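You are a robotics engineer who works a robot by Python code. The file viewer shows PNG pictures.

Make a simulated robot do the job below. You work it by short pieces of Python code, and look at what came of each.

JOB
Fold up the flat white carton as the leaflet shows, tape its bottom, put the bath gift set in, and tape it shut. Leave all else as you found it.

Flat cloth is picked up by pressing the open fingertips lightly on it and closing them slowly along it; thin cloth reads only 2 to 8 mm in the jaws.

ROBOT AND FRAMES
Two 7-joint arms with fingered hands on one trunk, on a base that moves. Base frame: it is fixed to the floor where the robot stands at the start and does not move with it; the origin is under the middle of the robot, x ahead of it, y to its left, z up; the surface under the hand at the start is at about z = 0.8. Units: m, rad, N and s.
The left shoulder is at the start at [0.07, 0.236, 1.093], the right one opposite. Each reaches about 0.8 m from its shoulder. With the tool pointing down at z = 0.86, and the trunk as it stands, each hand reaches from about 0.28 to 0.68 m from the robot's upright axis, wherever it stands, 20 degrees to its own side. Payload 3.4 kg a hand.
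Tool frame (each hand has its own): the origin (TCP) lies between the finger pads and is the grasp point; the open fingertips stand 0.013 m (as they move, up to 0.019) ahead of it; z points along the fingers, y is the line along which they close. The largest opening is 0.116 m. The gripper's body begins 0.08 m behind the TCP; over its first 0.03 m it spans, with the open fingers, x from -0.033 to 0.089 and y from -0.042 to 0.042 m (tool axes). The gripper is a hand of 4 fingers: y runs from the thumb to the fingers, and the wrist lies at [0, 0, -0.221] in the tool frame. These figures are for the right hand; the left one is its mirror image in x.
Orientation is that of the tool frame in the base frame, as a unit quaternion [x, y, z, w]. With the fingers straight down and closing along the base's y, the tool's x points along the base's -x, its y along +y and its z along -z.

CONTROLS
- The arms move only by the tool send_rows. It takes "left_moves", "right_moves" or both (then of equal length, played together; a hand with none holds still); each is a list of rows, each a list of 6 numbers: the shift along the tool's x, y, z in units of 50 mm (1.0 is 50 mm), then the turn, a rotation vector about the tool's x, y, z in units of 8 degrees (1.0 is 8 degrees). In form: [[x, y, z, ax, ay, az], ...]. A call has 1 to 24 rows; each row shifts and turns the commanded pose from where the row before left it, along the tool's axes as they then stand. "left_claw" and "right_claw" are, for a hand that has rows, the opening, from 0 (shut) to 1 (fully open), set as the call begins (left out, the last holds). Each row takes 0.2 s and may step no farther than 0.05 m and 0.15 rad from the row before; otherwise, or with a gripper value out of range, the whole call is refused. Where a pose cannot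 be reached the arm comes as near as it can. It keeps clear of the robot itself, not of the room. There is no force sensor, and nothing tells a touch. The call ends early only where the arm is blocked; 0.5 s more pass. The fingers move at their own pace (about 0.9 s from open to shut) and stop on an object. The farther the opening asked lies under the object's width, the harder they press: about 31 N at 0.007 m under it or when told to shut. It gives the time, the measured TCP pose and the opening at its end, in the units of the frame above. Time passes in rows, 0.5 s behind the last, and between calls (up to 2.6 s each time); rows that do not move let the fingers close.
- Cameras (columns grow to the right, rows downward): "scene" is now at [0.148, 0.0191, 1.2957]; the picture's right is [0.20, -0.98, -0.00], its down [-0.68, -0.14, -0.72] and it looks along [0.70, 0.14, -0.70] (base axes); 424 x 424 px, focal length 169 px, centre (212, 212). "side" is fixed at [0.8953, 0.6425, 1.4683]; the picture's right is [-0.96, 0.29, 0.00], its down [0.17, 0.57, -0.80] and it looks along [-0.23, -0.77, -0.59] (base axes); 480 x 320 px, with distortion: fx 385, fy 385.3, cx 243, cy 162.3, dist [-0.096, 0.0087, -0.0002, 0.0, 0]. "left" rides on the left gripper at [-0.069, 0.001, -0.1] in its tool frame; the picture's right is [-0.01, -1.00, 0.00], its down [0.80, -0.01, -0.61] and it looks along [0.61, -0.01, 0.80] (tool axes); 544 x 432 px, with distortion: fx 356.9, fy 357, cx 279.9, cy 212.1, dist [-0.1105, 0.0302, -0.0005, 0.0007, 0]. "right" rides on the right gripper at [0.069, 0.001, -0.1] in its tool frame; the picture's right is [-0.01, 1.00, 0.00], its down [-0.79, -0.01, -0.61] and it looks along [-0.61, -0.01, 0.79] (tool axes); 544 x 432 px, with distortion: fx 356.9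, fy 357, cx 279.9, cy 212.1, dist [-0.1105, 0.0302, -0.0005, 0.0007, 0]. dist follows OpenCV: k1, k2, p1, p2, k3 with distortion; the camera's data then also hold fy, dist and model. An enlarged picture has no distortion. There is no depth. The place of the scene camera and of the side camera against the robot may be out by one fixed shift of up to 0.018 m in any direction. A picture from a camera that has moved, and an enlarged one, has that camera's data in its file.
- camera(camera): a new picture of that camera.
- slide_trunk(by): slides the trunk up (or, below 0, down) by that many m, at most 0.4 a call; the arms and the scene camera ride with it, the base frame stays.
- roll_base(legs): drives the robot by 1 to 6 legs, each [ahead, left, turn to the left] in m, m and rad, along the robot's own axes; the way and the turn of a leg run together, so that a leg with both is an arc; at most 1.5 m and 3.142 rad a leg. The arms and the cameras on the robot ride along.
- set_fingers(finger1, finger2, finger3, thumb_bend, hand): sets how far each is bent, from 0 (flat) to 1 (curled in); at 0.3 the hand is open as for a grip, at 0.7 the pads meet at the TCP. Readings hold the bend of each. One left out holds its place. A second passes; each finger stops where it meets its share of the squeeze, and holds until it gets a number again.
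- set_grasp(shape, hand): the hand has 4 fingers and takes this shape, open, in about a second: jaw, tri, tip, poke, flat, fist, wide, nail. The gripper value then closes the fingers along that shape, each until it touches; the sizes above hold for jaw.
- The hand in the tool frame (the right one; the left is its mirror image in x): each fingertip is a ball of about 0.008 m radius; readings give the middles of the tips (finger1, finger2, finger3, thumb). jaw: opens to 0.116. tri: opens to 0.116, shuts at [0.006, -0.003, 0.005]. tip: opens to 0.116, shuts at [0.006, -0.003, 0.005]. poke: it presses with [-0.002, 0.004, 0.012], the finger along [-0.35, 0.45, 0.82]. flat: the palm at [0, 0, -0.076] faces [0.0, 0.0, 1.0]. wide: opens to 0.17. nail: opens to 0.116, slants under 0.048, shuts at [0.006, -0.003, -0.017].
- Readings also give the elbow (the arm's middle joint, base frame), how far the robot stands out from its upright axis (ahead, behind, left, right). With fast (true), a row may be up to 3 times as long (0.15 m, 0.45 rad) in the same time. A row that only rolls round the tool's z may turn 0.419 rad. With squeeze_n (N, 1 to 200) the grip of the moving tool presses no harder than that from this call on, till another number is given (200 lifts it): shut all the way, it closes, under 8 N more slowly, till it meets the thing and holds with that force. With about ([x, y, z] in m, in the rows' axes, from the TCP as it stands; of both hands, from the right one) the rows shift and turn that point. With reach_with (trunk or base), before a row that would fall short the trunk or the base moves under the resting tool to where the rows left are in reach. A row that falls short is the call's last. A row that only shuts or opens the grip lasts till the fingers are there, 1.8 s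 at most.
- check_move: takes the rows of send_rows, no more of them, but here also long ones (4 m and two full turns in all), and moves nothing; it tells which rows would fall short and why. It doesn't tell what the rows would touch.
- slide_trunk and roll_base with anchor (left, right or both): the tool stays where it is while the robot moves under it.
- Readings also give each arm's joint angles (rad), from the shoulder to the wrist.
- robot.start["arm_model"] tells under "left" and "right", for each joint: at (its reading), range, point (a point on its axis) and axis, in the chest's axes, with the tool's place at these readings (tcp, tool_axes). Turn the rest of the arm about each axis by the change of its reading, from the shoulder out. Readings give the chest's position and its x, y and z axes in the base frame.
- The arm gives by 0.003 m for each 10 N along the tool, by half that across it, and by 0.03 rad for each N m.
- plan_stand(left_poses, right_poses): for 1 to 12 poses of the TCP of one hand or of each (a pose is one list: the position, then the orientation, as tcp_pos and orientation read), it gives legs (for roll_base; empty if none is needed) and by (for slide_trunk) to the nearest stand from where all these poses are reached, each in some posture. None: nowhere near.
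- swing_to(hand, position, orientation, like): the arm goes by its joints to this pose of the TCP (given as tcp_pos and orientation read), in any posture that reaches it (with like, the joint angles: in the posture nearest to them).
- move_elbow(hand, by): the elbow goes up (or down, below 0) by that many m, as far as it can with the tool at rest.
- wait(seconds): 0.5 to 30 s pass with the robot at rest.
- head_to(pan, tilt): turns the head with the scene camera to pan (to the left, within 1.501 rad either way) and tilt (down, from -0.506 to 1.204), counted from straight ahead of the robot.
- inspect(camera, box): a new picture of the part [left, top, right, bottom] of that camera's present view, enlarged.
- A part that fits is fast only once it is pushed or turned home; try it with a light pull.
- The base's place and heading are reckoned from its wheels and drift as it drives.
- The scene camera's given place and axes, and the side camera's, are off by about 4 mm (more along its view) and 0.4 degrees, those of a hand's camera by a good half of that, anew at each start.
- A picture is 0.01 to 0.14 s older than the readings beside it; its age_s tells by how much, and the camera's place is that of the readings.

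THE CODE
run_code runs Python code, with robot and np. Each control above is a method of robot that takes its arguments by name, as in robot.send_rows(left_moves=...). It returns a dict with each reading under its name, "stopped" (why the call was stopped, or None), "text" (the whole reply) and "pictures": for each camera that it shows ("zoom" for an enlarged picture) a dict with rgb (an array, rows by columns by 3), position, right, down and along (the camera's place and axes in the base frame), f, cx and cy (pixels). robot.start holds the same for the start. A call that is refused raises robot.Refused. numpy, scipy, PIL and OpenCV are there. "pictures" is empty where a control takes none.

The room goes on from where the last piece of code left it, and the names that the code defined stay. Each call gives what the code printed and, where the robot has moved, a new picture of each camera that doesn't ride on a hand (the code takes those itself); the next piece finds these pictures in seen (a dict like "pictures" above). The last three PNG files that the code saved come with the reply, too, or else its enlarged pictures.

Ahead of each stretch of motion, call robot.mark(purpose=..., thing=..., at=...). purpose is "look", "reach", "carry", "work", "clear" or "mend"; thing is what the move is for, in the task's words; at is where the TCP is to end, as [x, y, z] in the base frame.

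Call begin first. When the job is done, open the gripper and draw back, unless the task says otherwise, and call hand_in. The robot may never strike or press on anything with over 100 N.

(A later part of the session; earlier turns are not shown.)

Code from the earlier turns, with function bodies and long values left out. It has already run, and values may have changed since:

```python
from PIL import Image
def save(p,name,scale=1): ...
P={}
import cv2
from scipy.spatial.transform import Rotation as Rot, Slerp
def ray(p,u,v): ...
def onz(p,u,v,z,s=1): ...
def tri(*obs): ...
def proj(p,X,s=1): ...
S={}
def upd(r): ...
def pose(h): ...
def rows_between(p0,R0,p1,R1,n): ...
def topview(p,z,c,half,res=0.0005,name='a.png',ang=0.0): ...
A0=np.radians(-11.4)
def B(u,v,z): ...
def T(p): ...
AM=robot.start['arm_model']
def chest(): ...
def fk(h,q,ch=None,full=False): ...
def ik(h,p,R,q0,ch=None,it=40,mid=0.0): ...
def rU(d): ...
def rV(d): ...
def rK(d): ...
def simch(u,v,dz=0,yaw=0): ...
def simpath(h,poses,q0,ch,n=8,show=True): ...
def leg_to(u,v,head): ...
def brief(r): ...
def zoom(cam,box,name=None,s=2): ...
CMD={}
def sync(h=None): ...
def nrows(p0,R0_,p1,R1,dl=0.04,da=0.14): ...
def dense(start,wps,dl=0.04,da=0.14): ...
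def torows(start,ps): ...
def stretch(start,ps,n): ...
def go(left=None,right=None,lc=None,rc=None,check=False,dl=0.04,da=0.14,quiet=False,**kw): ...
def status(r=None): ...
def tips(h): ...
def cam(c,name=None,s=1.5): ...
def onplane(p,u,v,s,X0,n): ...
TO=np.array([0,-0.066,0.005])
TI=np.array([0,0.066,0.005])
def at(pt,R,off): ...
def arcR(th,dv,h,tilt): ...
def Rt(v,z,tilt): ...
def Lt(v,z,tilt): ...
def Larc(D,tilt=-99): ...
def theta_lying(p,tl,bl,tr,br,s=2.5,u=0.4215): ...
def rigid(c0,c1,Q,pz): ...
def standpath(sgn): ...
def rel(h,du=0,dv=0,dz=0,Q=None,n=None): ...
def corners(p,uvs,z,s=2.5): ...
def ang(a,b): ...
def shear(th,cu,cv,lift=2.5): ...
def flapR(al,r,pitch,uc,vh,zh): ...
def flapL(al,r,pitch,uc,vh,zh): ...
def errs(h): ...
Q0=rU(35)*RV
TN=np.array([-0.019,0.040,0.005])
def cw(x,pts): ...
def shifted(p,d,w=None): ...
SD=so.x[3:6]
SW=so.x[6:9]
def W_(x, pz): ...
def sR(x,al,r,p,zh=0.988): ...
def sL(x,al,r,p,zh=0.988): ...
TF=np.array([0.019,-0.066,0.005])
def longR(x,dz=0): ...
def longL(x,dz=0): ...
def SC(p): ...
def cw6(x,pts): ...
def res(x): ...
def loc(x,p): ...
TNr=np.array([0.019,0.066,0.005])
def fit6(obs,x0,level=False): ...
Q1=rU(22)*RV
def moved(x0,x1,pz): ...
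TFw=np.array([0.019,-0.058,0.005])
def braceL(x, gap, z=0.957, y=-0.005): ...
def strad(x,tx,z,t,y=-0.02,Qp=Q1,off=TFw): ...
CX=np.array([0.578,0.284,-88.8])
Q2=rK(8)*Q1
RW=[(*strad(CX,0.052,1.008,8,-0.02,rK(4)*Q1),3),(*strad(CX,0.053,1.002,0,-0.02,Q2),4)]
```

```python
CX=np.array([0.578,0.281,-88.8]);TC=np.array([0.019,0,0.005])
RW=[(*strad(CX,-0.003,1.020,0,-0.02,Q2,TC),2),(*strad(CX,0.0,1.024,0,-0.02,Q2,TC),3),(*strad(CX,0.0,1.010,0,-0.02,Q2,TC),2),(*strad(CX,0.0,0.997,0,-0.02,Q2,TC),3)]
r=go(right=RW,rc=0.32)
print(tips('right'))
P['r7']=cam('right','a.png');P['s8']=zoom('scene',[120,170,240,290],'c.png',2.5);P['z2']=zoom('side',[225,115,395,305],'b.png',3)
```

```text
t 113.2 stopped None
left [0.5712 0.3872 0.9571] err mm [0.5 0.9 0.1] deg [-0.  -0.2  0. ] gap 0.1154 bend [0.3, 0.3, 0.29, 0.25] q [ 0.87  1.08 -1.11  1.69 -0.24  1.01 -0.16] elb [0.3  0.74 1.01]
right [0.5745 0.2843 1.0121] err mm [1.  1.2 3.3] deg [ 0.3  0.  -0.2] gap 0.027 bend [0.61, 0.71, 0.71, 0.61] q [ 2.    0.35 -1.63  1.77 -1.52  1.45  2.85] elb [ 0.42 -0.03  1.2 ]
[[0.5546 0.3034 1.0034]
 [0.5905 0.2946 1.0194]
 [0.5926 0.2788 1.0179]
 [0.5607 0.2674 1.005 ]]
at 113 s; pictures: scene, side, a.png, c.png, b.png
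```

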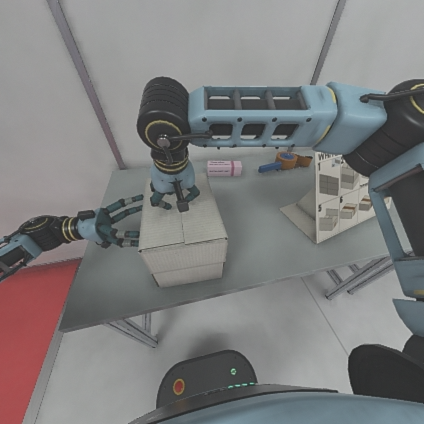

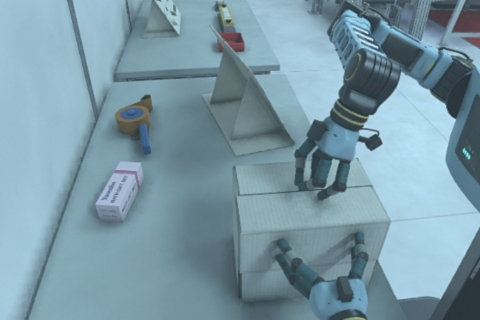

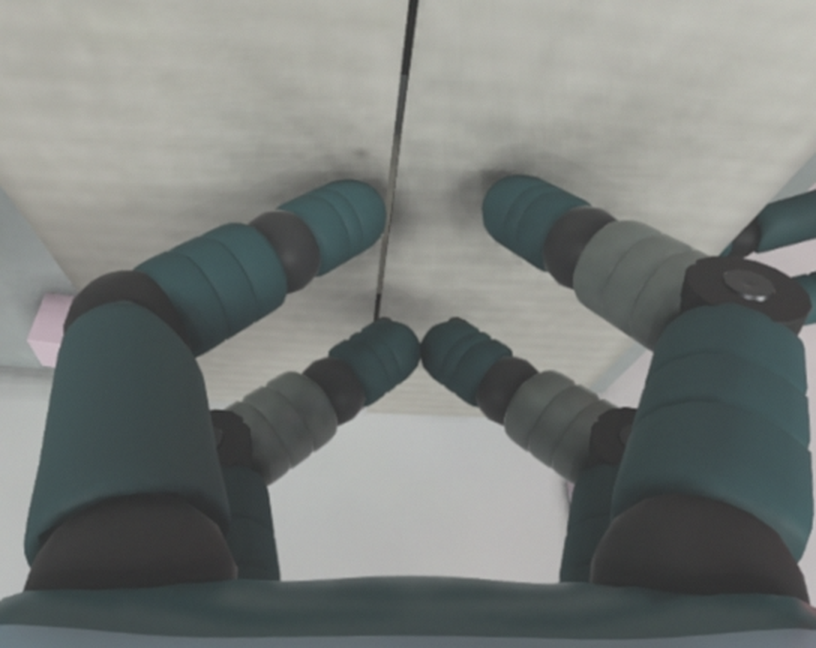

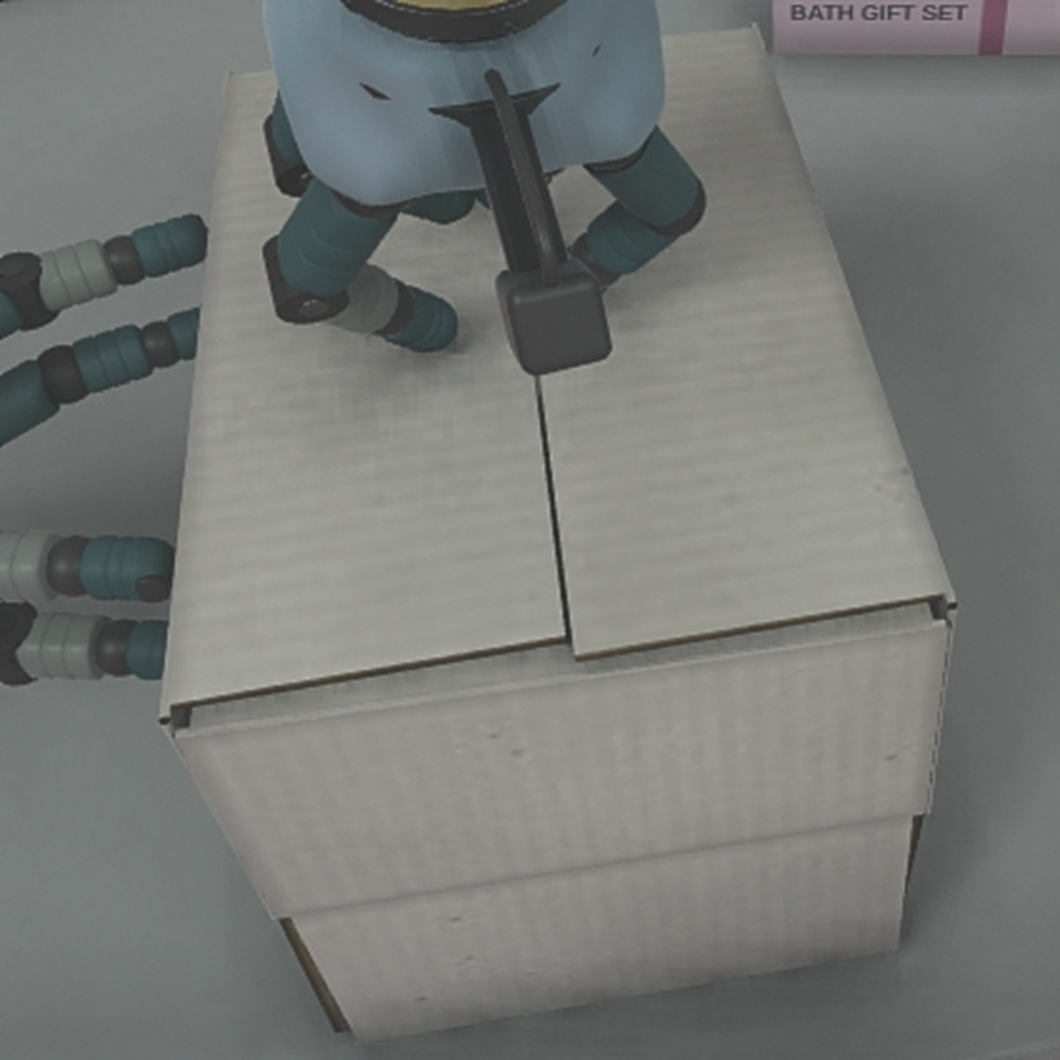

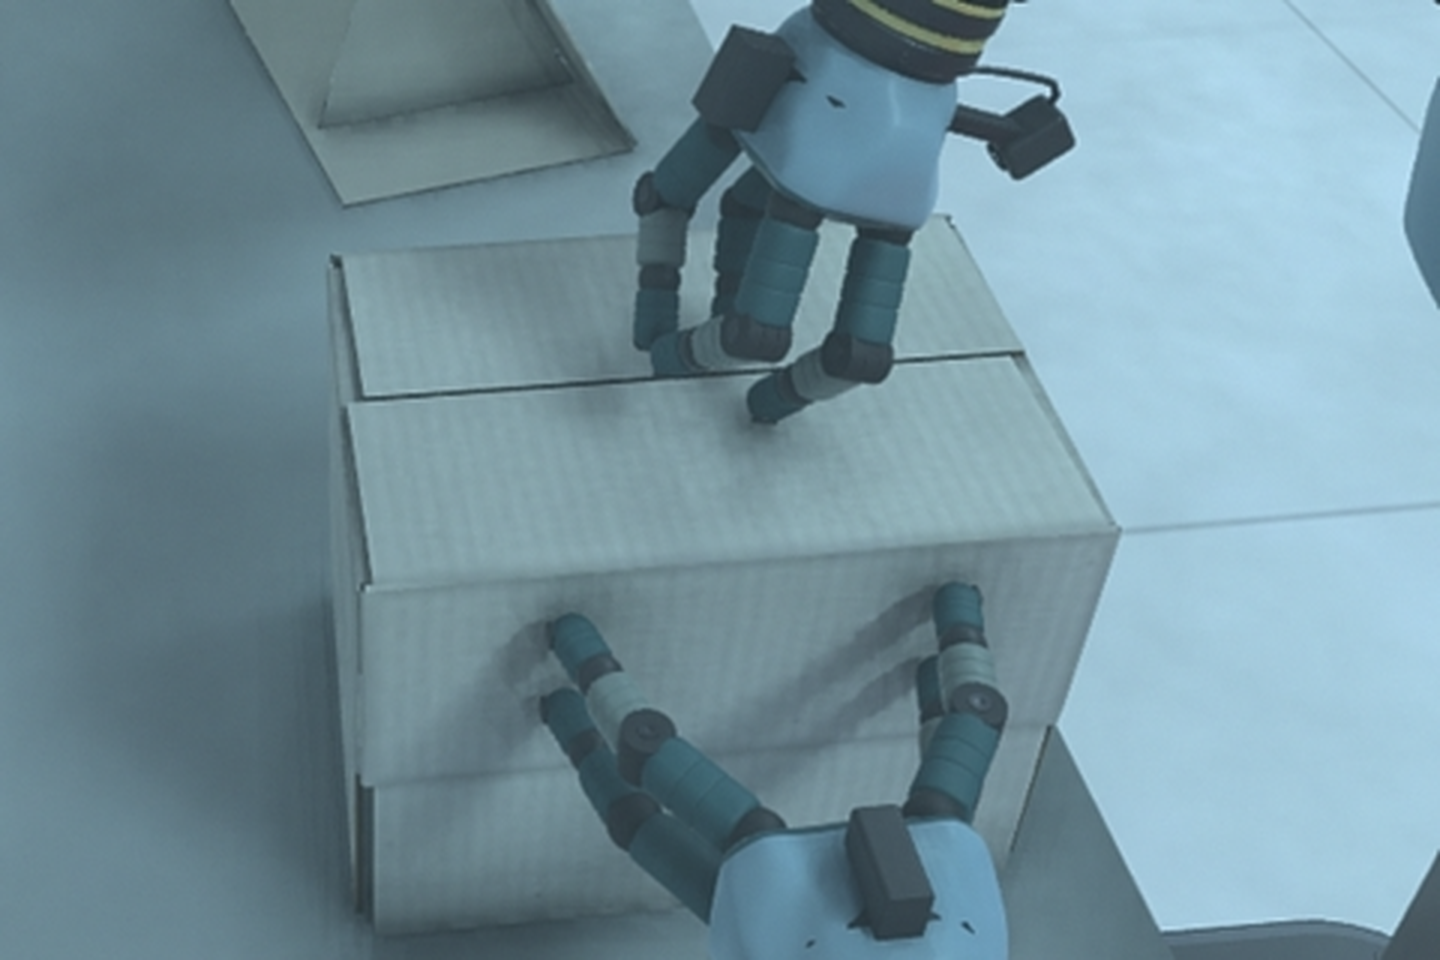

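```python
import inspect as _i
p1=cam('scene','s.png',2); p2=cam('side','d.png',2)
```

```text
at 113 s; pictures: s.png, d.png
```

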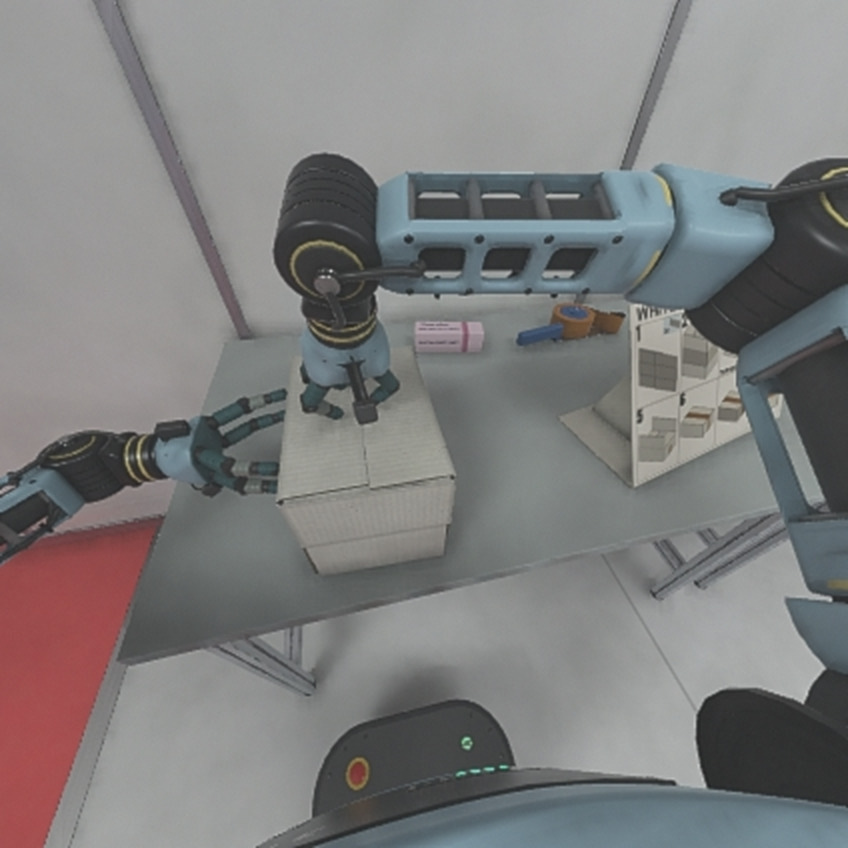

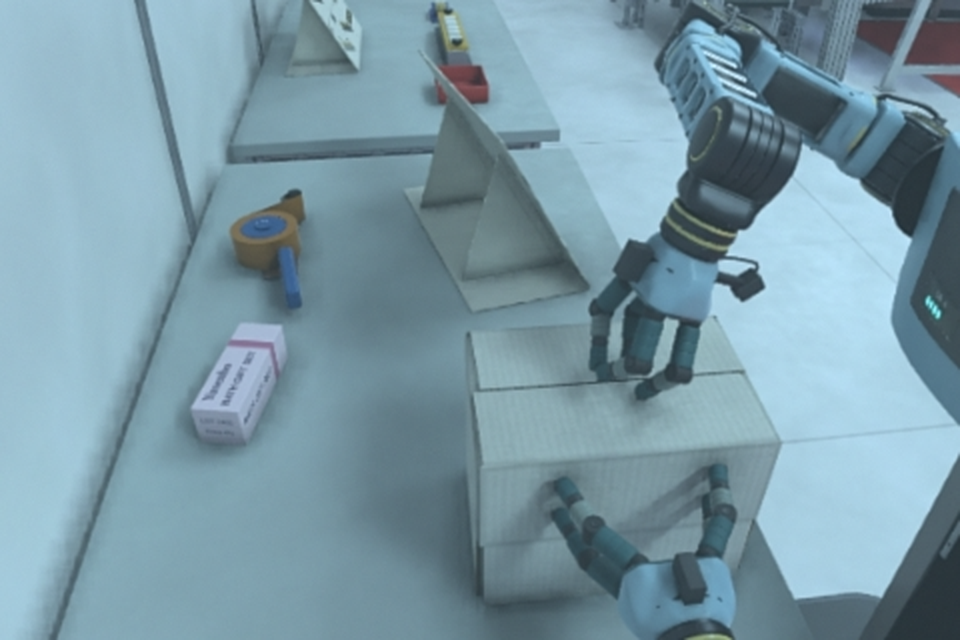

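```python
for k,v in S.items(): print(k,v)
print(AM['left']['range']);print(AM['right']['range'])
print(np.round(AM['left']['point'],3))
print(SD,SW)
p=SC(p1)
for nm,(a,b,z) in dict(legR=(655,597,0),legR2=(700,585,0),legL=(312,692,0),basefront=(420,701,0.3),baseL=(315,790,0.3),baseR=(515,780,0.3)).items(): print(nm,T(onz(p,a,b,z,2)))
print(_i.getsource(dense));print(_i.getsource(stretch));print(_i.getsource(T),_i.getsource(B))
print(TO,TI,TC,TFw,TNr,TN,TF)
```

```text
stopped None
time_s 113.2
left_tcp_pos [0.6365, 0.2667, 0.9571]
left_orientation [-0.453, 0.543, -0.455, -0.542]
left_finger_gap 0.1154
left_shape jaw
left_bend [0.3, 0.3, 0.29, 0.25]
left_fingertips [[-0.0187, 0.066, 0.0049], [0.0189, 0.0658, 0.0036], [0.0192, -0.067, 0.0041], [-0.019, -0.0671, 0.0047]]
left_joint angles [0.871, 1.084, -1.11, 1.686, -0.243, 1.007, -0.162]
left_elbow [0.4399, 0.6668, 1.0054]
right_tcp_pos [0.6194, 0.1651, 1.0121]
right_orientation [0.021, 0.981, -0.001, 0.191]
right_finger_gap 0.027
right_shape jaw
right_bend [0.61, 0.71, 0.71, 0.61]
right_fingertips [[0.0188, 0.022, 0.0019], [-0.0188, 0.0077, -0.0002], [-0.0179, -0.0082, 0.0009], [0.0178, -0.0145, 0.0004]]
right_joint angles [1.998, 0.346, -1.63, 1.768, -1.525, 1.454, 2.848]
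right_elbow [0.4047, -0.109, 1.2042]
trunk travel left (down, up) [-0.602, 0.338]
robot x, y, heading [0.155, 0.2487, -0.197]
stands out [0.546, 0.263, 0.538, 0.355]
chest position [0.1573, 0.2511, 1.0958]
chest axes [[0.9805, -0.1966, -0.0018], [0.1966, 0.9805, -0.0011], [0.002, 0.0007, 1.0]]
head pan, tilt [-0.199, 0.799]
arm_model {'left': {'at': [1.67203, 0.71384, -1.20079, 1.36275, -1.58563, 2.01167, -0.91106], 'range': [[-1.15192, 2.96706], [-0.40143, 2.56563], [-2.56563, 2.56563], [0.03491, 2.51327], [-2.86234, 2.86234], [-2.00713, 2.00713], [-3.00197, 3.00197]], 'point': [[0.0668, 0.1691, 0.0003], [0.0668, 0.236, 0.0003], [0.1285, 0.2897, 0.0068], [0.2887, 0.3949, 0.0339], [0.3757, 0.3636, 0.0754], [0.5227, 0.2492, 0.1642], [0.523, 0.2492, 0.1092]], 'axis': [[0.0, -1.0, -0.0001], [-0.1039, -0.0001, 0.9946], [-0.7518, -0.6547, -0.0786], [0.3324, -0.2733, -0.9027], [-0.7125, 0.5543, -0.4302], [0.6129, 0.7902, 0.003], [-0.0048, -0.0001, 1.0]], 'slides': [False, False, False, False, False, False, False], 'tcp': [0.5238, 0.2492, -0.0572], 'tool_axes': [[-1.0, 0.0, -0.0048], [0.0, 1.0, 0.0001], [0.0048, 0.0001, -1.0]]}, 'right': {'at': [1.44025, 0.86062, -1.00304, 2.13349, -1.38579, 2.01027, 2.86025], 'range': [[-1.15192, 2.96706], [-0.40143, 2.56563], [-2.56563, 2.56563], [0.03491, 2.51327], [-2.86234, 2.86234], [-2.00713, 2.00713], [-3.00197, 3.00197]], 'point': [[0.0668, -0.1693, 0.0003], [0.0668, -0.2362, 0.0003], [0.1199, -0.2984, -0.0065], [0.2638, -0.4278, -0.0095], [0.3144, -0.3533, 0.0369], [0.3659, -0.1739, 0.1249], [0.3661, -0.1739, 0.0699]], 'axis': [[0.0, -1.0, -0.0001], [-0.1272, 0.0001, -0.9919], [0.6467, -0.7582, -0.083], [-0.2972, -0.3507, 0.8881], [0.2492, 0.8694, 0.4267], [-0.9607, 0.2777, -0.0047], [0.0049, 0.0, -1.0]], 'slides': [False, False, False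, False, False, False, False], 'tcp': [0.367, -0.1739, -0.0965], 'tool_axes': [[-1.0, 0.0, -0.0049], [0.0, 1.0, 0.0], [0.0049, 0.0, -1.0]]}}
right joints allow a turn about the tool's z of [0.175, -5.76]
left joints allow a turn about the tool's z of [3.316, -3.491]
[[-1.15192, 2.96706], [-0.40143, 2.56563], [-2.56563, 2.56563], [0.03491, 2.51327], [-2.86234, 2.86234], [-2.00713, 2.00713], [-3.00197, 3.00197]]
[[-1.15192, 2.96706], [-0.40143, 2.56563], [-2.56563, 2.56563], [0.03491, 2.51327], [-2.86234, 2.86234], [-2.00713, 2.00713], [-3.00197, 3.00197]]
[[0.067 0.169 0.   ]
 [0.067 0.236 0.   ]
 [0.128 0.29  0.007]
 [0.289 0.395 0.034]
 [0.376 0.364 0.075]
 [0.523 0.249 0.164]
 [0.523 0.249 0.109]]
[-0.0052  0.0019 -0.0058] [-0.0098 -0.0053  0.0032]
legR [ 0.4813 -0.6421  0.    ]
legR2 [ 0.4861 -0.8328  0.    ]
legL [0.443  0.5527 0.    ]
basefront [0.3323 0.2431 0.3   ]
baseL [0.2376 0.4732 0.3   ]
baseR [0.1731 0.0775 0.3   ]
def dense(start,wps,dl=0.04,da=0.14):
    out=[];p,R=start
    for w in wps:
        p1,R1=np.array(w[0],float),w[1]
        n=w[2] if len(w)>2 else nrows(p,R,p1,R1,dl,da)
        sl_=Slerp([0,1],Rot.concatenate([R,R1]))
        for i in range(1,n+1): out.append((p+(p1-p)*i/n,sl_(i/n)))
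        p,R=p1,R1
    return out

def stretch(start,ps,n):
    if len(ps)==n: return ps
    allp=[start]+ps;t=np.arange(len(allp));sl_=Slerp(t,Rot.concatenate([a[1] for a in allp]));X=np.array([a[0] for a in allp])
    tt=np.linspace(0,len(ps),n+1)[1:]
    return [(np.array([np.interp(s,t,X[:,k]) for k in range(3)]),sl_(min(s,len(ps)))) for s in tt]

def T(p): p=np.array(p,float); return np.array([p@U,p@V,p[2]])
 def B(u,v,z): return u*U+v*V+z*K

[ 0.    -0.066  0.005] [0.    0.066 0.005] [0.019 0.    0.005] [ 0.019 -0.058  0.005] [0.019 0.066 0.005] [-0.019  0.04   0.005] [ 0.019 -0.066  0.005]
at 113 s; pictures: none, as the robot has not moved
```

```python
RG=Rot.from_matrix(np.array([[0,1,0],[1,0,0],[0,0,-1]]).T)
PG=np.array([0.900,-0.408,0.826])
print(T(PG))
def segd(p,a,b):
    t=np.clip((p-a)@(b-a)/((b-a)@(b-a)),0,1);return np.linalg.norm(p-a-t*(b-a))
LEAF=[B(0.643,-0.125,1.07)+(B(0.55,-0.55,1.07)-B(0.643,-0.125,1.07))*s for s in np.linspace(0,1,15)]+[B(0.643,-0.125,1.07)+(B(0.5,-0.16,0.806)-B(0.643,-0.125,1.07))*s for s in np.linspace(0,1,10)]
def clear(h,q,ch,pts_=LEAF):
    p,Rt,pts,axs=fk(h,q,ch,True);ch_=[pts[1],pts[3],pts[5],pts[6],p]
    return min(segd(x,ch_[i],ch_[i+1]) for x in pts_ for i in range(4))
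q0=S['left_joint angles']
for (u,v,yaw,dz) in [(0.26,-0.10,-50,0),(0.26,-0.05,-50,0),(0.26,-0.1,-40,0),(0.26,-0.05,-60,0),(0.26,0.0,-60,0),(0.26,-0.08,-50,0.06),(0.24,-0.08,-60,0.03),(0.24,-0.14,-50,0.03)]:
    ch=simch(u,v,dz,yaw)
    p0,R0_=fk('left',q0,ch)
    q=simpath('left',[(PG+[-0.08,0.1,0.22],RG),(PG+[0,0,0.08],RG),(PG,RG)],q0,ch,show=False)
    p,Rt,pts,axs=fk('left',q,ch,True)
    print((u,v,yaw,dz),np.round(q,2),'err',round(np.linalg.norm(p-PG),3),'sw',round(np.linalg.norm(pts[5]-pts[1]),3),'clear',round(clear('left',q,ch),3),'elb',np.round(T(pts[3]),2))
z=zoom('scene',(300,130,424,260),'z.png',2)
```

```text
[ 0.9629 -0.2221  0.826 ]
(0.26, -0.1, -50, 0) [ 1.82  0.91 -2.22  1.03 -1.19  1.28 -2.05] err 0.0 sw 0.53 clear 0.126 elb [ 0.76 -0.01  1.12]
(0.26, -0.05, -50, 0) [ 1.72  0.73 -2.15  0.81 -1.15  1.32 -2.08] err 0.0 sw 0.553 clear 0.139 elb [ 0.75 -0.01  1.11]
(0.26, -0.1, -40, 0) [ 1.67  0.51 -2.15  0.65 -1.08  1.34 -2.19] err 0.0 sw 0.565 clear 0.112 elb [ 0.73 -0.04  1.1 ]
(0.26, -0.05, -60, 0) [ 1.87  1.1  -2.22  1.1  -1.27  1.3  -1.98] err 0.0 sw 0.522 clear 0.137 elb [0.77 0.   1.12]
(0.26, 0.0, -60, 0) [ 1.78  0.9  -2.22  0.89 -1.16  1.3  -2.01] err 0.0 sw 0.546 clear 0.153 elb [ 0.76 -0.    1.12]
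(0.26, -0.08, -50, 0.06) [ 1.52  0.83 -1.92  0.87 -1.34  1.26 -2.06] err 0.0 sw 0.548 clear 0.142 elb [ 0.76 -0.02  1.13]
(0.24, -0.08, -60, 0.03) [ 1.7   1.15 -2.07  1.03 -1.32  1.28 -2.07] err 0.0 sw 0.531 clear 0.121 elb [ 0.75 -0.02  1.13]
(0.24, -0.14, -50, 0.03) [ 1.75  0.97 -2.22  0.97 -1.19  1.23 -2.16] err 0.0 sw 0.537 clear 0.108 elb [ 0.74 -0.04  1.14]
at 113 s; pictures: z.png
```

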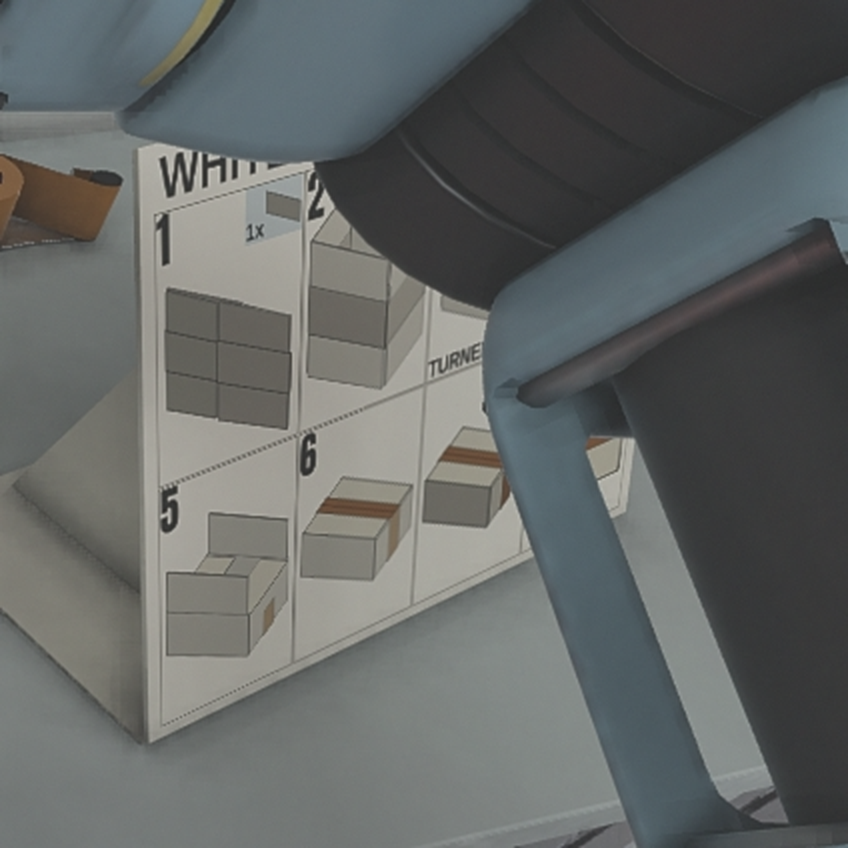

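```python
z=zoom('side',(360,80,480,320),'z.png',2)
im=np.asarray(p2['rgb']).copy()
im=cv2.resize(im,None,fx=2,fy=2)
for zz,col in((0.8,(255,0,0)),(0.95,(0,255,0)),(1.1,(255,255,0))):
  for r in (0.1,0.15):
    pts=[B(0.103+r*np.cos(t),0.274+r*np.sin(t),zz) for t in np.linspace(0,6.283,60)]
    for a,b in proj(p2,pts,2):
        if abs(a)<2000 and abs(b)<2000: cv2.circle(im,(int(a),int(b)),1,col,-1)
Image.fromarray(im).save('d.png')
print(robot.plan_stand(left_poses=[list(PG)+list(RG.as_quat())])['text'])
```

```text
legs: [[0.225, -0.6, 0.0], [0.0, 0.0, -0.524]]
by: 0.0
at 113 s; pictures: scene, side, z.png, d.png
```

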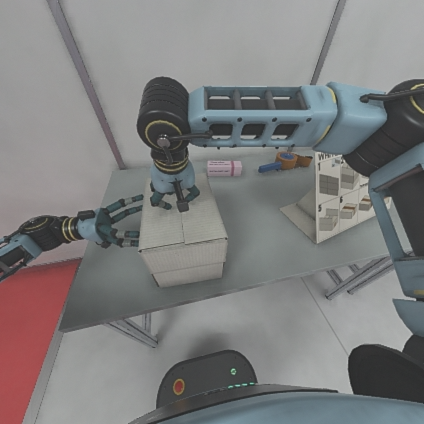

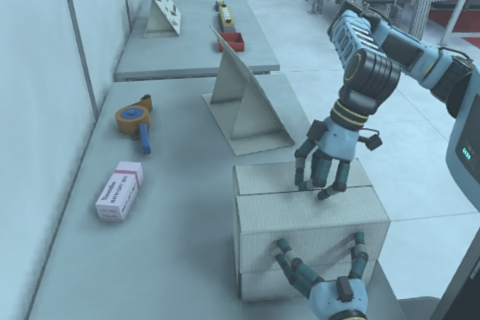

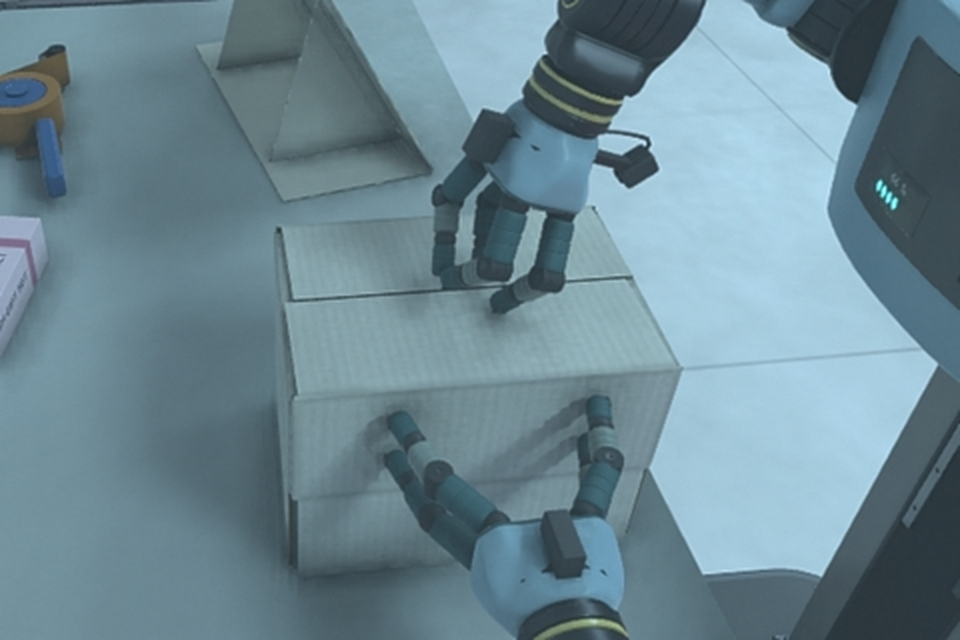

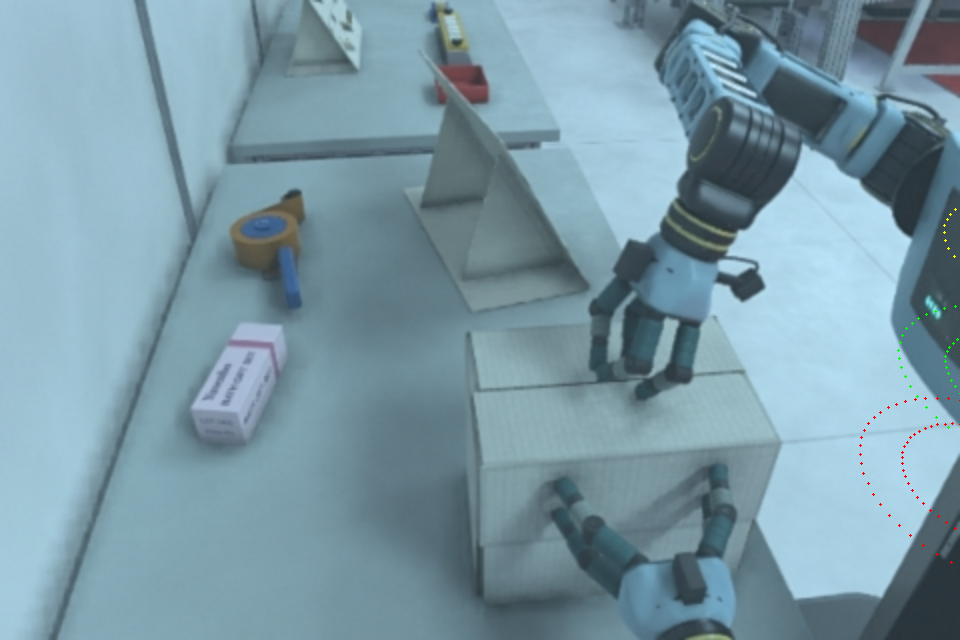

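```python
GOFF=np.array([-0.21,-0.032,0.003])   # roller centre in the left tool frame
def gun(x,s,z,th,lat=0.0,off=None):
    """roller centre at s along the seam (local +y), height z, handle leaning forward by th"""
    off=GOFF if off is None else off
    t=np.radians(th);Q=rK(x[2]+90)
    a=Q.apply(B(np.sin(t),0,np.cos(t)));b=Q.apply(B(-np.cos(t),0,np.sin(t)))
    R=Rot.from_matrix(np.c_[a,b,np.cross(a,b)])
    return (cw(x,(lat,s,z))[0]-R.apply(off),R)
print(CX)
for (u,v,yaw,dz) in [(0.06,0.30,0,0.05),(0.08,0.34,12,0.05),(0.08,0.30,15,0.08),(0.06,0.36,0,0.08)]:
    print('stand',u,v,yaw,dz)
    ch=simch(u,v,dz,yaw)
    ql=simpath('left',[gun(CX,-0.165,0.944,-20),gun(CX,-0.146,1.006,-15),gun(CX,-0.09,1.006,-15),gun(CX,0.0,1.006,-5),gun(CX,0.05,1.006,0)],S['left_joint angles'],ch)
    qr=simpath('right',[strad(CX,0,1.08,0,0.07,Q1,TC),strad(CX,0,0.997,0,0.07,Q1,TC),at((0.6,0.21,1.0),Q0,TC)],S['right_joint angles'],ch)
    ch=simch(u+0.2,v,dz,yaw-10)
    simpath('left',[gun(CX,0.0,1.006,-5),gun(CX,0.146,1.006,30),gun(CX,0.146,0.944,58)],ql,ch)
    simpath('right',[at((0.6,0.21,1.0),Q0,TC)],qr,ch)
```

```text
[  0.578   0.281 -88.8  ]
stand 0.06 0.3 0 0.05
left [0.3111 0.2784 1.1304] q [ 1.01  1.34 -1.1   2.51 -0.44  0.23 -0.02] err 0.119 elbow [0.21 0.8  1.11]
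left [0.3467 0.2792 1.2006] q [ 1.44  1.22 -1.19  2.51 -0.5   0.28  0.45] err 0.109 elbow [0.25 0.78 1.14]
left [0.4027 0.2803 1.2006] q [ 1.38  1.11 -1.17  2.34 -0.48  0.39  0.37] err 0.004 elbow [0.27 0.77 1.13]
left [0.5278 0.2829 1.2124] q [ 1.43  0.84 -1.19  1.8  -0.42  0.67  0.39] err 0.000 elbow [0.33 0.72 1.13]
left [0.5959 0.2844 1.216 ] q [ 1.47  0.67 -1.21  1.45 -0.39  0.84  0.4 ] err 0.000 elbow [0.36 0.68 1.13]
right [0.6637 0.2828 1.0918] q [ 1.95  0.14 -1.67  1.07 -1.52  1.48  2.48] err 0.000 elbow [0.38 0.06 1.24]
right [0.6637 0.2828 1.0088] q [ 1.83  0.18 -1.75  1.21 -1.61  1.34  2.59] err 0.000 elbow [0.39 0.04 1.21]
right [0.6    0.2227 1.015 ] q [ 1.59  0.67 -1.45  1.41 -1.12  1.3   0.71] err 0.000 elbow [ 0.36 -0.08  1.15]
left [0.5278 0.2829 1.2124] q [ 1.54  1.72 -1.13  2.51 -0.04  0.34  0.36] err 0.150 elbow [0.4  0.79 1.16]
left [0.8012 0.2887 1.2039] q [ 1.48  1.01 -1.28  1.65 -0.26  0.77  0.84] err 0.071 elbow [0.57 0.7  1.14]
left [0.885  0.2904 1.0824] q [ 1.34  0.75 -1.38  1.14 -0.14  1.    0.96] err 0.000 elbow [0.61 0.65 1.1 ]
right [0.6    0.2227 1.015 ] q [ 1.62  0.87 -1.45  2.17 -1.18  1.13  1.09] err 0.000 elbow [ 0.45 -0.17  1.16]
stand 0.08 0.34 12 0.05
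left [0.3111 0.2784 1.1304] q [ 1.48  0.8  -1.56  2.51 -0.72  0.03  0.3 ] err 0.015 elbow [0.26 0.8  1.13]
left [0.3467 0.2792 1.2006] q [ 1.63  0.76 -1.4   2.39 -0.56  0.16  0.49] err 0.007 elbow [0.27 0.79 1.16]
left [0.4027 0.2803 1.2006] q [ 1.52  0.68 -1.33  2.18 -0.55  0.32  0.4 ] err 0.000 elbow [0.29 0.78 1.14]
left [0.5278 0.2829 1.2124] q [ 1.49  0.44 -1.27  1.62 -0.44  0.64  0.38] err 0.000 elbow [0.33 0.73 1.13]
left [0.5959 0.2844 1.216 ] q [ 1.52  0.25 -1.26  1.22 -0.39  0.85  0.36] err 0.000 elbow [0.35 0.68 1.14]
right [0.6637 0.2828 1.0918] q [ 2.03  0.67 -1.71  1.6  -1.55  1.54  2.66] err 0.000 elbow [0.43 0.02 1.24]
right [0.6637 0.2828 1.0088] q [ 1.91  0.72 -1.79  1.71 -1.67  1.39  2.75] err 0.000 elbow [0.44 0.01 1.21]
right [0.6    0.2227 1.015 ] q [ 1.75  1.22 -1.62  1.77 -1.04  1.25  0.72] err 0.000 elbow [ 0.36 -0.09  1.16]
left [0.5278 0.2829 1.2124] q [ 1.86  1.06 -1.51  2.51 -0.52  0.05  0.78] err 0.055 elbow [0.48 0.81 1.19]
left [0.8012 0.2887 1.2039] q [ 1.54  0.58 -1.35  1.47 -0.27  0.73  0.83] err 0.000 elbow [0.58 0.71 1.14]
left [0.885  0.2904 1.0824] q [ 1.4   0.29 -1.44  0.85 -0.15  1.03  0.96] err 0.000 elbow [0.6  0.64 1.1 ]
right [0.6    0.2227 1.015 ] q [ 1.8   1.41 -1.6   2.45 -1.09  1.14  1.03] err 0.000 elbow [ 0.43 -0.16  1.16]
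stand 0.08 0.3 15 0.08
left [0.3111 0.2784 1.1304] q [ 1.16  0.92 -1.39  2.51 -0.68  0.27  0.08] err 0.005 elbow [0.2  0.78 1.1 ]
left [0.3467 0.2792 1.2006] q [ 1.39  0.85 -1.3   2.4  -0.54  0.33  0.32] err 0.001 elbow [0.23 0.78 1.15]
left [0.4027 0.2803 1.2006] q [ 1.35  0.74 -1.27  2.18 -0.52  0.45  0.26] err 0.000 elbow [0.25 0.76 1.14]
left [0.5278 0.2829 1.2124] q [ 1.41  0.46 -1.25  1.6  -0.42  0.74  0.28] err 0.000 elbow [0.3  0.71 1.14]
left [0.5959 0.2844 1.216 ] q [ 1.46  0.26 -1.25  1.18 -0.38  0.94  0.28] err 0.000 elbow [0.33 0.66 1.15]
right [0.6637 0.2828 1.0918] q [ 2.    0.65 -1.75  1.63 -1.59  1.5   2.77] err 0.000 elbow [0.45 0.01 1.27]
right [0.6637 0.2828 1.0088] q [ 1.85  0.68 -1.8   1.71 -1.73  1.37  2.86] err 0.000 elbow [0.46 0.   1.23]
right [0.6    0.2227 1.015 ] q [ 1.71  1.23 -1.67  1.84 -1.1   1.13  0.79] err 0.000 elbow [ 0.38 -0.12  1.19]
left [0.5278 0.2829 1.2124] q [ 1.44  1.19 -1.26  2.51 -0.45  0.24  0.53] err 0.068 elbow [0.43 0.79 1.17]
left [0.8012 0.2887 1.2039] q [ 1.48  0.59 -1.35  1.44 -0.24  0.82  0.74] err 0.001 elbow [0.56 0.69 1.16]
left [0.885  0.2904 1.0824] q [ 1.36  0.22 -1.45  0.69 -0.14  1.17  0.89] err 0.000 elbow [0.59 0.6  1.12]
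right [0.6    0.2227 1.015 ] q [ 1.76  1.35 -1.67  2.51 -1.25  1.02  1.18] err 0.001 elbow [ 0.48 -0.18  1.19]
stand 0.06 0.36 0 0.08
left [0.3111 0.2784 1.1304] q [ 1.45  0.97 -1.68  2.51 -0.69 -0.11  0.13] err 0.059 elbow [0.3  0.81 1.15]
left [0.3467 0.2792 1.2006] q [ 1.69  0.96 -1.57  2.5  -0.53  0.01  0.39] err 0.054 elbow [0.31 0.8  1.2 ]
left [0.4027 0.2803 1.2006] q [ 1.51  0.91 -1.42  2.3  -0.54  0.18  0.33] err 0.000 elbow [0.32 0.79 1.17]
left [0.5278 0.2829 1.2124] q [ 1.45  0.7  -1.31  1.78 -0.41  0.52  0.32] err 0.000 elbow [0.35 0.75 1.15]
left [0.5959 0.2844 1.216 ] q [ 1.47  0.54 -1.3   1.42 -0.36  0.72  0.32] err 0.000 elbow [0.38 0.71 1.16]
right [0.6637 0.2828 1.0918] q [ 1.92  0.35 -1.7   1.29 -1.56  1.42  2.49] err 0.000 elbow [0.38 0.06 1.26]
right [0.6637 0.2828 1.0088] q [ 1.8   0.38 -1.78  1.38 -1.66  1.28  2.57] err 0.000 elbow [0.39 0.05 1.23]
right [0.6    0.2227 1.015 ] q [ 1.57  0.81 -1.5   1.42 -1.07  1.29  0.56] err 0.000 elbow [ 0.34 -0.05  1.18]
left [0.5278 0.2829 1.2124] q [ 2.05  1.33 -1.82  2.51 -0.52 -0.02  0.68] err 0.139 elbow [0.5  0.82 1.21]
left [0.8012 0.2887 1.2039] q [ 1.47  0.87 -1.35  1.64 -0.26  0.63  0.78] err 0.059 elbow [0.59 0.73 1.16]
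left [0.885  0.2904 1.0824] q [ 1.31  0.6  -1.42  1.07 -0.12  0.92  0.89] err 0.000 elbow [0.62 0.67 1.12]
right [0.6    0.2227 1.015 ] q [ 1.59  1.07 -1.52  2.19 -1.14  1.14  0.87] err 0.000 elbow [ 0.4  -0.13  1.18]
at 113 s; pictures: none, as the robot has not moved
```

```python
def rob(x,y,z):   # robot frame -> base frame
    X,Y,h=S['robot x, y, heading'];return np.array([X+x*np.cos(h)-y*np.sin(h),Y+x*np.sin(h)+y*np.cos(h),z])
PLt=rob(0.50,0.40,1.09); QLt=rK(55)*RG
QLt=Rot.from_rotvec(B(0,-1,0)*np.radians(15))*QLt
PRt=rob(0.35,-0.17,1.11); QRt=rK(25)*CMD['right'][1]
robot.mark(purpose='clear',thing='carton bottom flaps',at=PRt.tolist())
go(right=[rel('right',dz=0.02,n=3),rel('right',dz=0.06,n=3),rel('right',dz=0.10,n=2)],rc=0.9)
L=[rel('left',dv=0.04,dz=0.01),(PLt,QLt)]
Rr=[(PRt,QRt)]
simpath('left',L,S['left_joint angles'],chest());simpath('right',Rr,S['right_joint angles'],chest())
go(left=L,right=Rr,check=True)
```

```text
t 115.6 stopped None
left [0.5715 0.3873 0.957 ] err mm [0.8 0.9 0. ] deg [ 0.   0.  -0.1] gap 0.1154 bend [0.3, 0.3, 0.29, 0.25] q [ 0.87  1.09 -1.11  1.69 -0.24  1.01 -0.16] elb [0.3  0.74 1.01]
right [0.5745 0.2827 1.1095] err mm [ 0.9 -0.4  0.7] deg [ 0.  -0.1 -0.1] gap 0.1048 bend [0.34, 0.34, 0.34, 0.34] q [ 2.13  0.3  -1.51  1.58 -1.39  1.62  2.72] elb [ 0.4  -0.01  1.24]
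left [0.5707 0.4264 0.967 ] q [ 0.87  1.15 -1.09  1.64 -0.21  1.11 -0.16] err 0.000 elbow [0.28 0.75 1.02]
left [0.602  0.6754 1.09  ] q [ 2.2   1.17 -1.73  1.53 -1.44  1.76 -1.62] err 0.000 elbow [0.28 0.75 1.17]
right [0.4531 0.1051 1.11  ] q [ 2.1   1.13 -1.28  2.23 -1.11  1.69  2.2 ] err 0.000 elbow [ 0.29 -0.2   1.17]
21 rows: every row is in reach
left fingertips at the last pose, as now bent (base frame): [[0.777, 0.587, 1.097], [0.747, 0.609, 1.088], [0.672, 0.499, 1.074], [0.702, 0.478, 1.083]]
right fingertips at the last pose, as now bent (base frame): [[0.428, 0.064, 1.098], [0.46, 0.077, 1.112], [0.506, -0.033, 1.112], [0.474, -0.047, 1.098]]
at 116 s; pictures: scene, side
```

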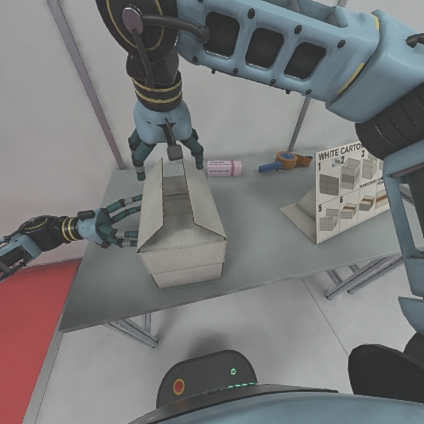

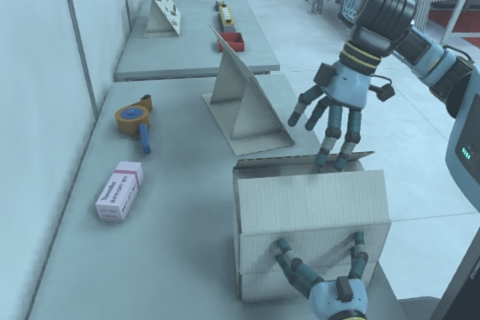

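```python
robot.mark(purpose='reach',thing='tape gun',at=[0.900,-0.408,0.832])
go(left=L,right=Rr,lc=0.6,dl=0.048,da=0.148)
pA=cam('scene'); pAs=cam('side')
zA=zoom('scene',(120,140,250,300),'z.png',2)
zB=zoom('side',(210,130,410,320),'z2.png',2)
print(leg_to(0.26,-0.05,A0-np.radians(55)))
```

```text
t 120.1 stopped None
left [0.603  0.6761 1.0897] err mm [ 1.   0.7 -0.3] deg [-0.1 -0.   0. ] gap 0.0701 bend [0.46, 0.46, 0.46, 0.46] q [ 1.95  1.17 -1.39  1.53 -1.54  1.86 -1.62] elb [0.3  0.75 1.15]
right [0.4536 0.1061 1.11  ] err mm [0.4 1.  0. ] deg [ 0.1 -0.2 -0.5] gap 0.1048 bend [0.34, 0.34, 0.34, 0.34] q [ 2.11  1.12 -1.27  2.23 -1.1   1.69  2.22] elb [ 0.29 -0.2   1.17]
[0.3004966552569033, -0.2240000345220627, -0.9618986233242348]
at 120 s; pictures: scene, side, z.png, z2.png
```

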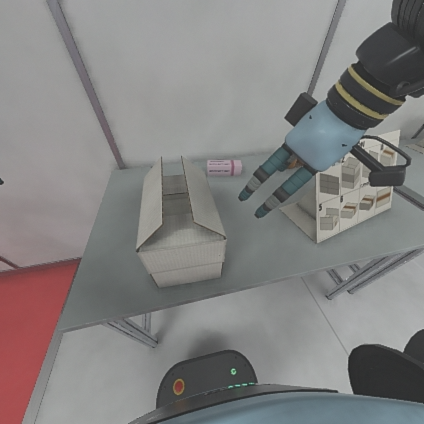

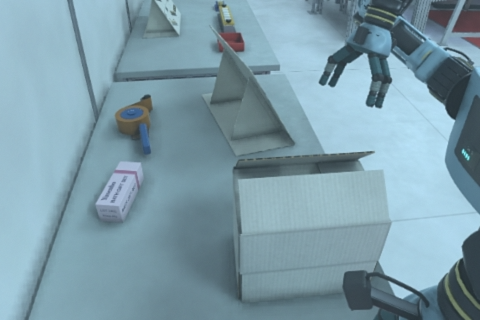

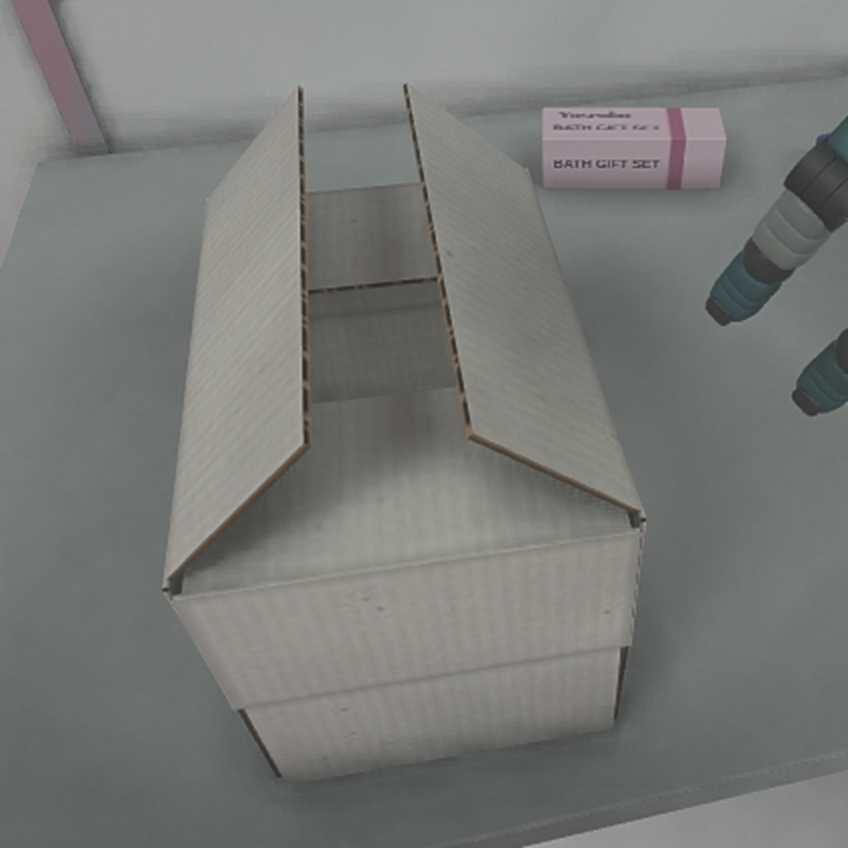

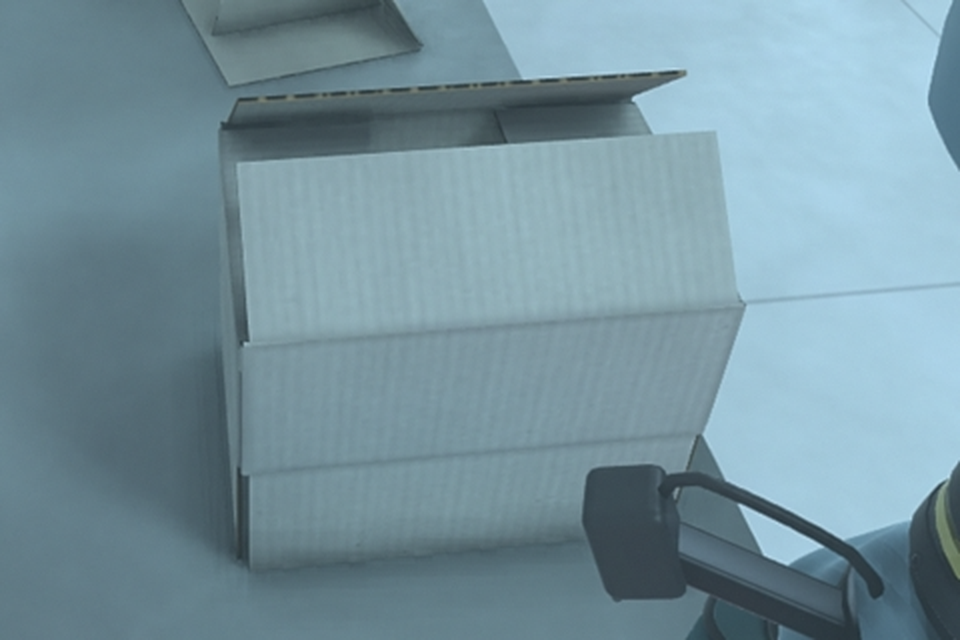

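```python
zS=SC(zA)
ref={}
for nm,a,b in [('Lnear_tip',(303,445),(715,131)),('Lfar_tip',(298,87),(238,163)),('Rnear_tip',(472,434),(685,71)),('Rfar_tip',(408,85),(237,98)),('Lnear_h',(163,589),(745,303)),('Lfar_h',(206,199),(242,345))]:
    x,e=tri((zS,*a,2),(zB,*b,2));print(nm,T(x),e,'scene only',T(onz(zS,*a,x[2],2)))
def arc(st,leg,n=10):
    x,y,h=st;out=[]
    for i in range(1,n+1):
        t=i/n;dh=leg[2]*t;k=np.sinc(dh/2/np.pi)*t;a=h+dh/2
        out.append((x+k*(leg[0]*np.cos(a)-leg[1]*np.sin(a)),y+k*(leg[0]*np.sin(a)+leg[1]*np.cos(a)),h+dh))
    return out
def legs_via(wps):
    st=list(S['robot x, y, heading']);legs=[];path=[]
    for u,v,yaw in wps:
        d=B(u,v,0)[:2]-st[:2];dh=A0+np.radians(yaw)-st[2];a=st[2]+dh/2;k=1/np.sinc(dh/2/np.pi)
        leg=[float(k*(d[0]*np.cos(a)+d[1]*np.sin(a))),float(k*(-d[0]*np.sin(a)+d[1]*np.cos(a))),float(dh)]
        pa=arc(st,leg);path+=pa;st=list(pa[-1]);legs.append(leg)
    return legs,path
CP=np.vstack([cw(CX,[(sx*w,y,z) for y in np.linspace(-0.134,0.134,7)]) for sx in(1,-1) for w,z in((0.093,0.99),(0.03,1.055))])
def sweep(path,dz,pts_):
    out={}
    for h in('left','right'):
        out[h]=round(min(clear(h,S[h+'_joint angles'],(np.array([x,y,S['chest position'][2]+dz]),Rot.from_euler('z',hd).as_matrix()),pts_) for x,y,hd in path),3)
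    return out
for wps in ([(0.26,-0.06,-55)],[(0.14,0.02,-15),(0.26,-0.06,-55)]):
    legs,path=legs_via(wps)
    for dz in(0,0.05): print(wps,dz,'carton',sweep(path,dz,CP),'leaflet',sweep(path,dz,LEAF))
for st in[(0.26,-0.06,-55,0.05),(0.265,-0.07,-58,0.05)]:
    ch=simch(st[0],st[1],st[3],st[2]);q=simpath('left',[(PG+[0,0,0.1],RG),(PG+[0,0,0.006],RG)],S['left_joint angles'],ch);print(clear('left',q,ch))
```

```text
Lnear_tip [0.4538 0.3031 1.0586] [0.0036, 0.0036] scene only [0.4502 0.3052 1.0586]
Lfar_tip [0.7102 0.3083 1.0587] [0.004, 0.004] scene only [0.7029 0.3101 1.0587]
Rnear_tip [0.449  0.2468 1.0578] [0.0038, 0.0038] scene only [0.4452 0.2493 1.0578]
Rfar_tip [0.7059 0.2504 1.0572] [0.0045, 0.0045] scene only [0.6977 0.253  1.0572]
Lnear_h [0.4489 0.3669 0.9947] [0.0029, 0.0029] scene only [0.4465 0.3687 0.9947]
Lfar_h [0.7136 0.373  0.9937] [0.0039, 0.0039] scene only [0.7081 0.3747 0.9937]
[(0.26, -0.06, -55)] 0 carton {'left': np.float64(0.043), 'right': np.float64(0.184)} leaflet {'left': np.float64(0.173), 'right': np.float64(0.181)}
[(0.26, -0.06, -55)] 0.05 carton {'left': np.float64(0.091), 'right': np.float64(0.22)} leaflet {'left': np.float64(0.192), 'right': np.float64(0.199)}
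[(0.14, 0.02, -15), (0.26, -0.06, -55)] 0 carton {'left': np.float64(0.037), 'right': np.float64(0.167)} leaflet {'left': np.float64(0.173), 'right': np.float64(0.19)}
[(0.14, 0.02, -15), (0.26, -0.06, -55)] 0.05 carton {'left': np.float64(0.087), 'right': np.float64(0.206)} leaflet {'left': np.float64(0.192), 'right': np.float64(0.207)}
left [ 0.9629 -0.2221  0.926 ] q [ 1.61  1.03 -1.64  1.03 -1.54  1.56 -1.98] err 0.000 elbow [0.77 0.01 1.15]
left [ 0.9629 -0.2221  0.832 ] q [ 1.43  0.98 -1.67  0.97 -1.51  1.35 -2.  ] err 0.000 elbow [0.76 0.   1.12]
0.14620848408005013
left [ 0.9629 -0.2221  0.926 ] q [ 1.63  1.19 -1.65  1.18 -1.54  1.56 -1.94] err 0.000 elbow [0.77 0.02 1.15]
left [ 0.9629 -0.2221  0.832 ] q [ 1.45  1.14 -1.71  1.12 -1.51  1.33 -1.96] err 0.000 elbow [0.77 0.01 1.12]
0.142967610134363
at 120 s; pictures: none, as the robot has not moved
```

```python
robot.mark(purpose='reach',thing='tape gun',at=[0.900,-0.408,0.832])
r=upd(robot.slide_trunk(by=0.07))
legs,path=legs_via([(0.265,-0.07,-58)])
r=upd(robot.roll_base(legs=legs));sync();brief(r)
pl=cam('left','l.png',1.5)
for X in ([0.9,-0.316,0.844],[0.9,-0.445,0.844],[0.928,-0.51,0.857]): print(proj(pl,X,1.5))
```

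```text
t 125.1 stopped None
left [ 0.8672 -0.2782  1.1592] gap 0.0701 q [1.958, 1.176, -1.408, 1.534, -1.531, 1.85, -1.616] elbow [0.77 0.03 1.22]
right [ 0.3055 -0.4567  1.1809] gap 0.1048 q [2.124, 1.126, -1.292, 2.238, -1.1, 1.682, 2.215] elbow [-0.04 -0.48  1.25]
base [ 0.2634 -0.0719] -57.8 chest z 1.1661
[[340.2889 299.8107]]
[[327.3459 148.3749]]
[[279.0778  61.9429]]
at 125 s; pictures: scene, side, l.png
```

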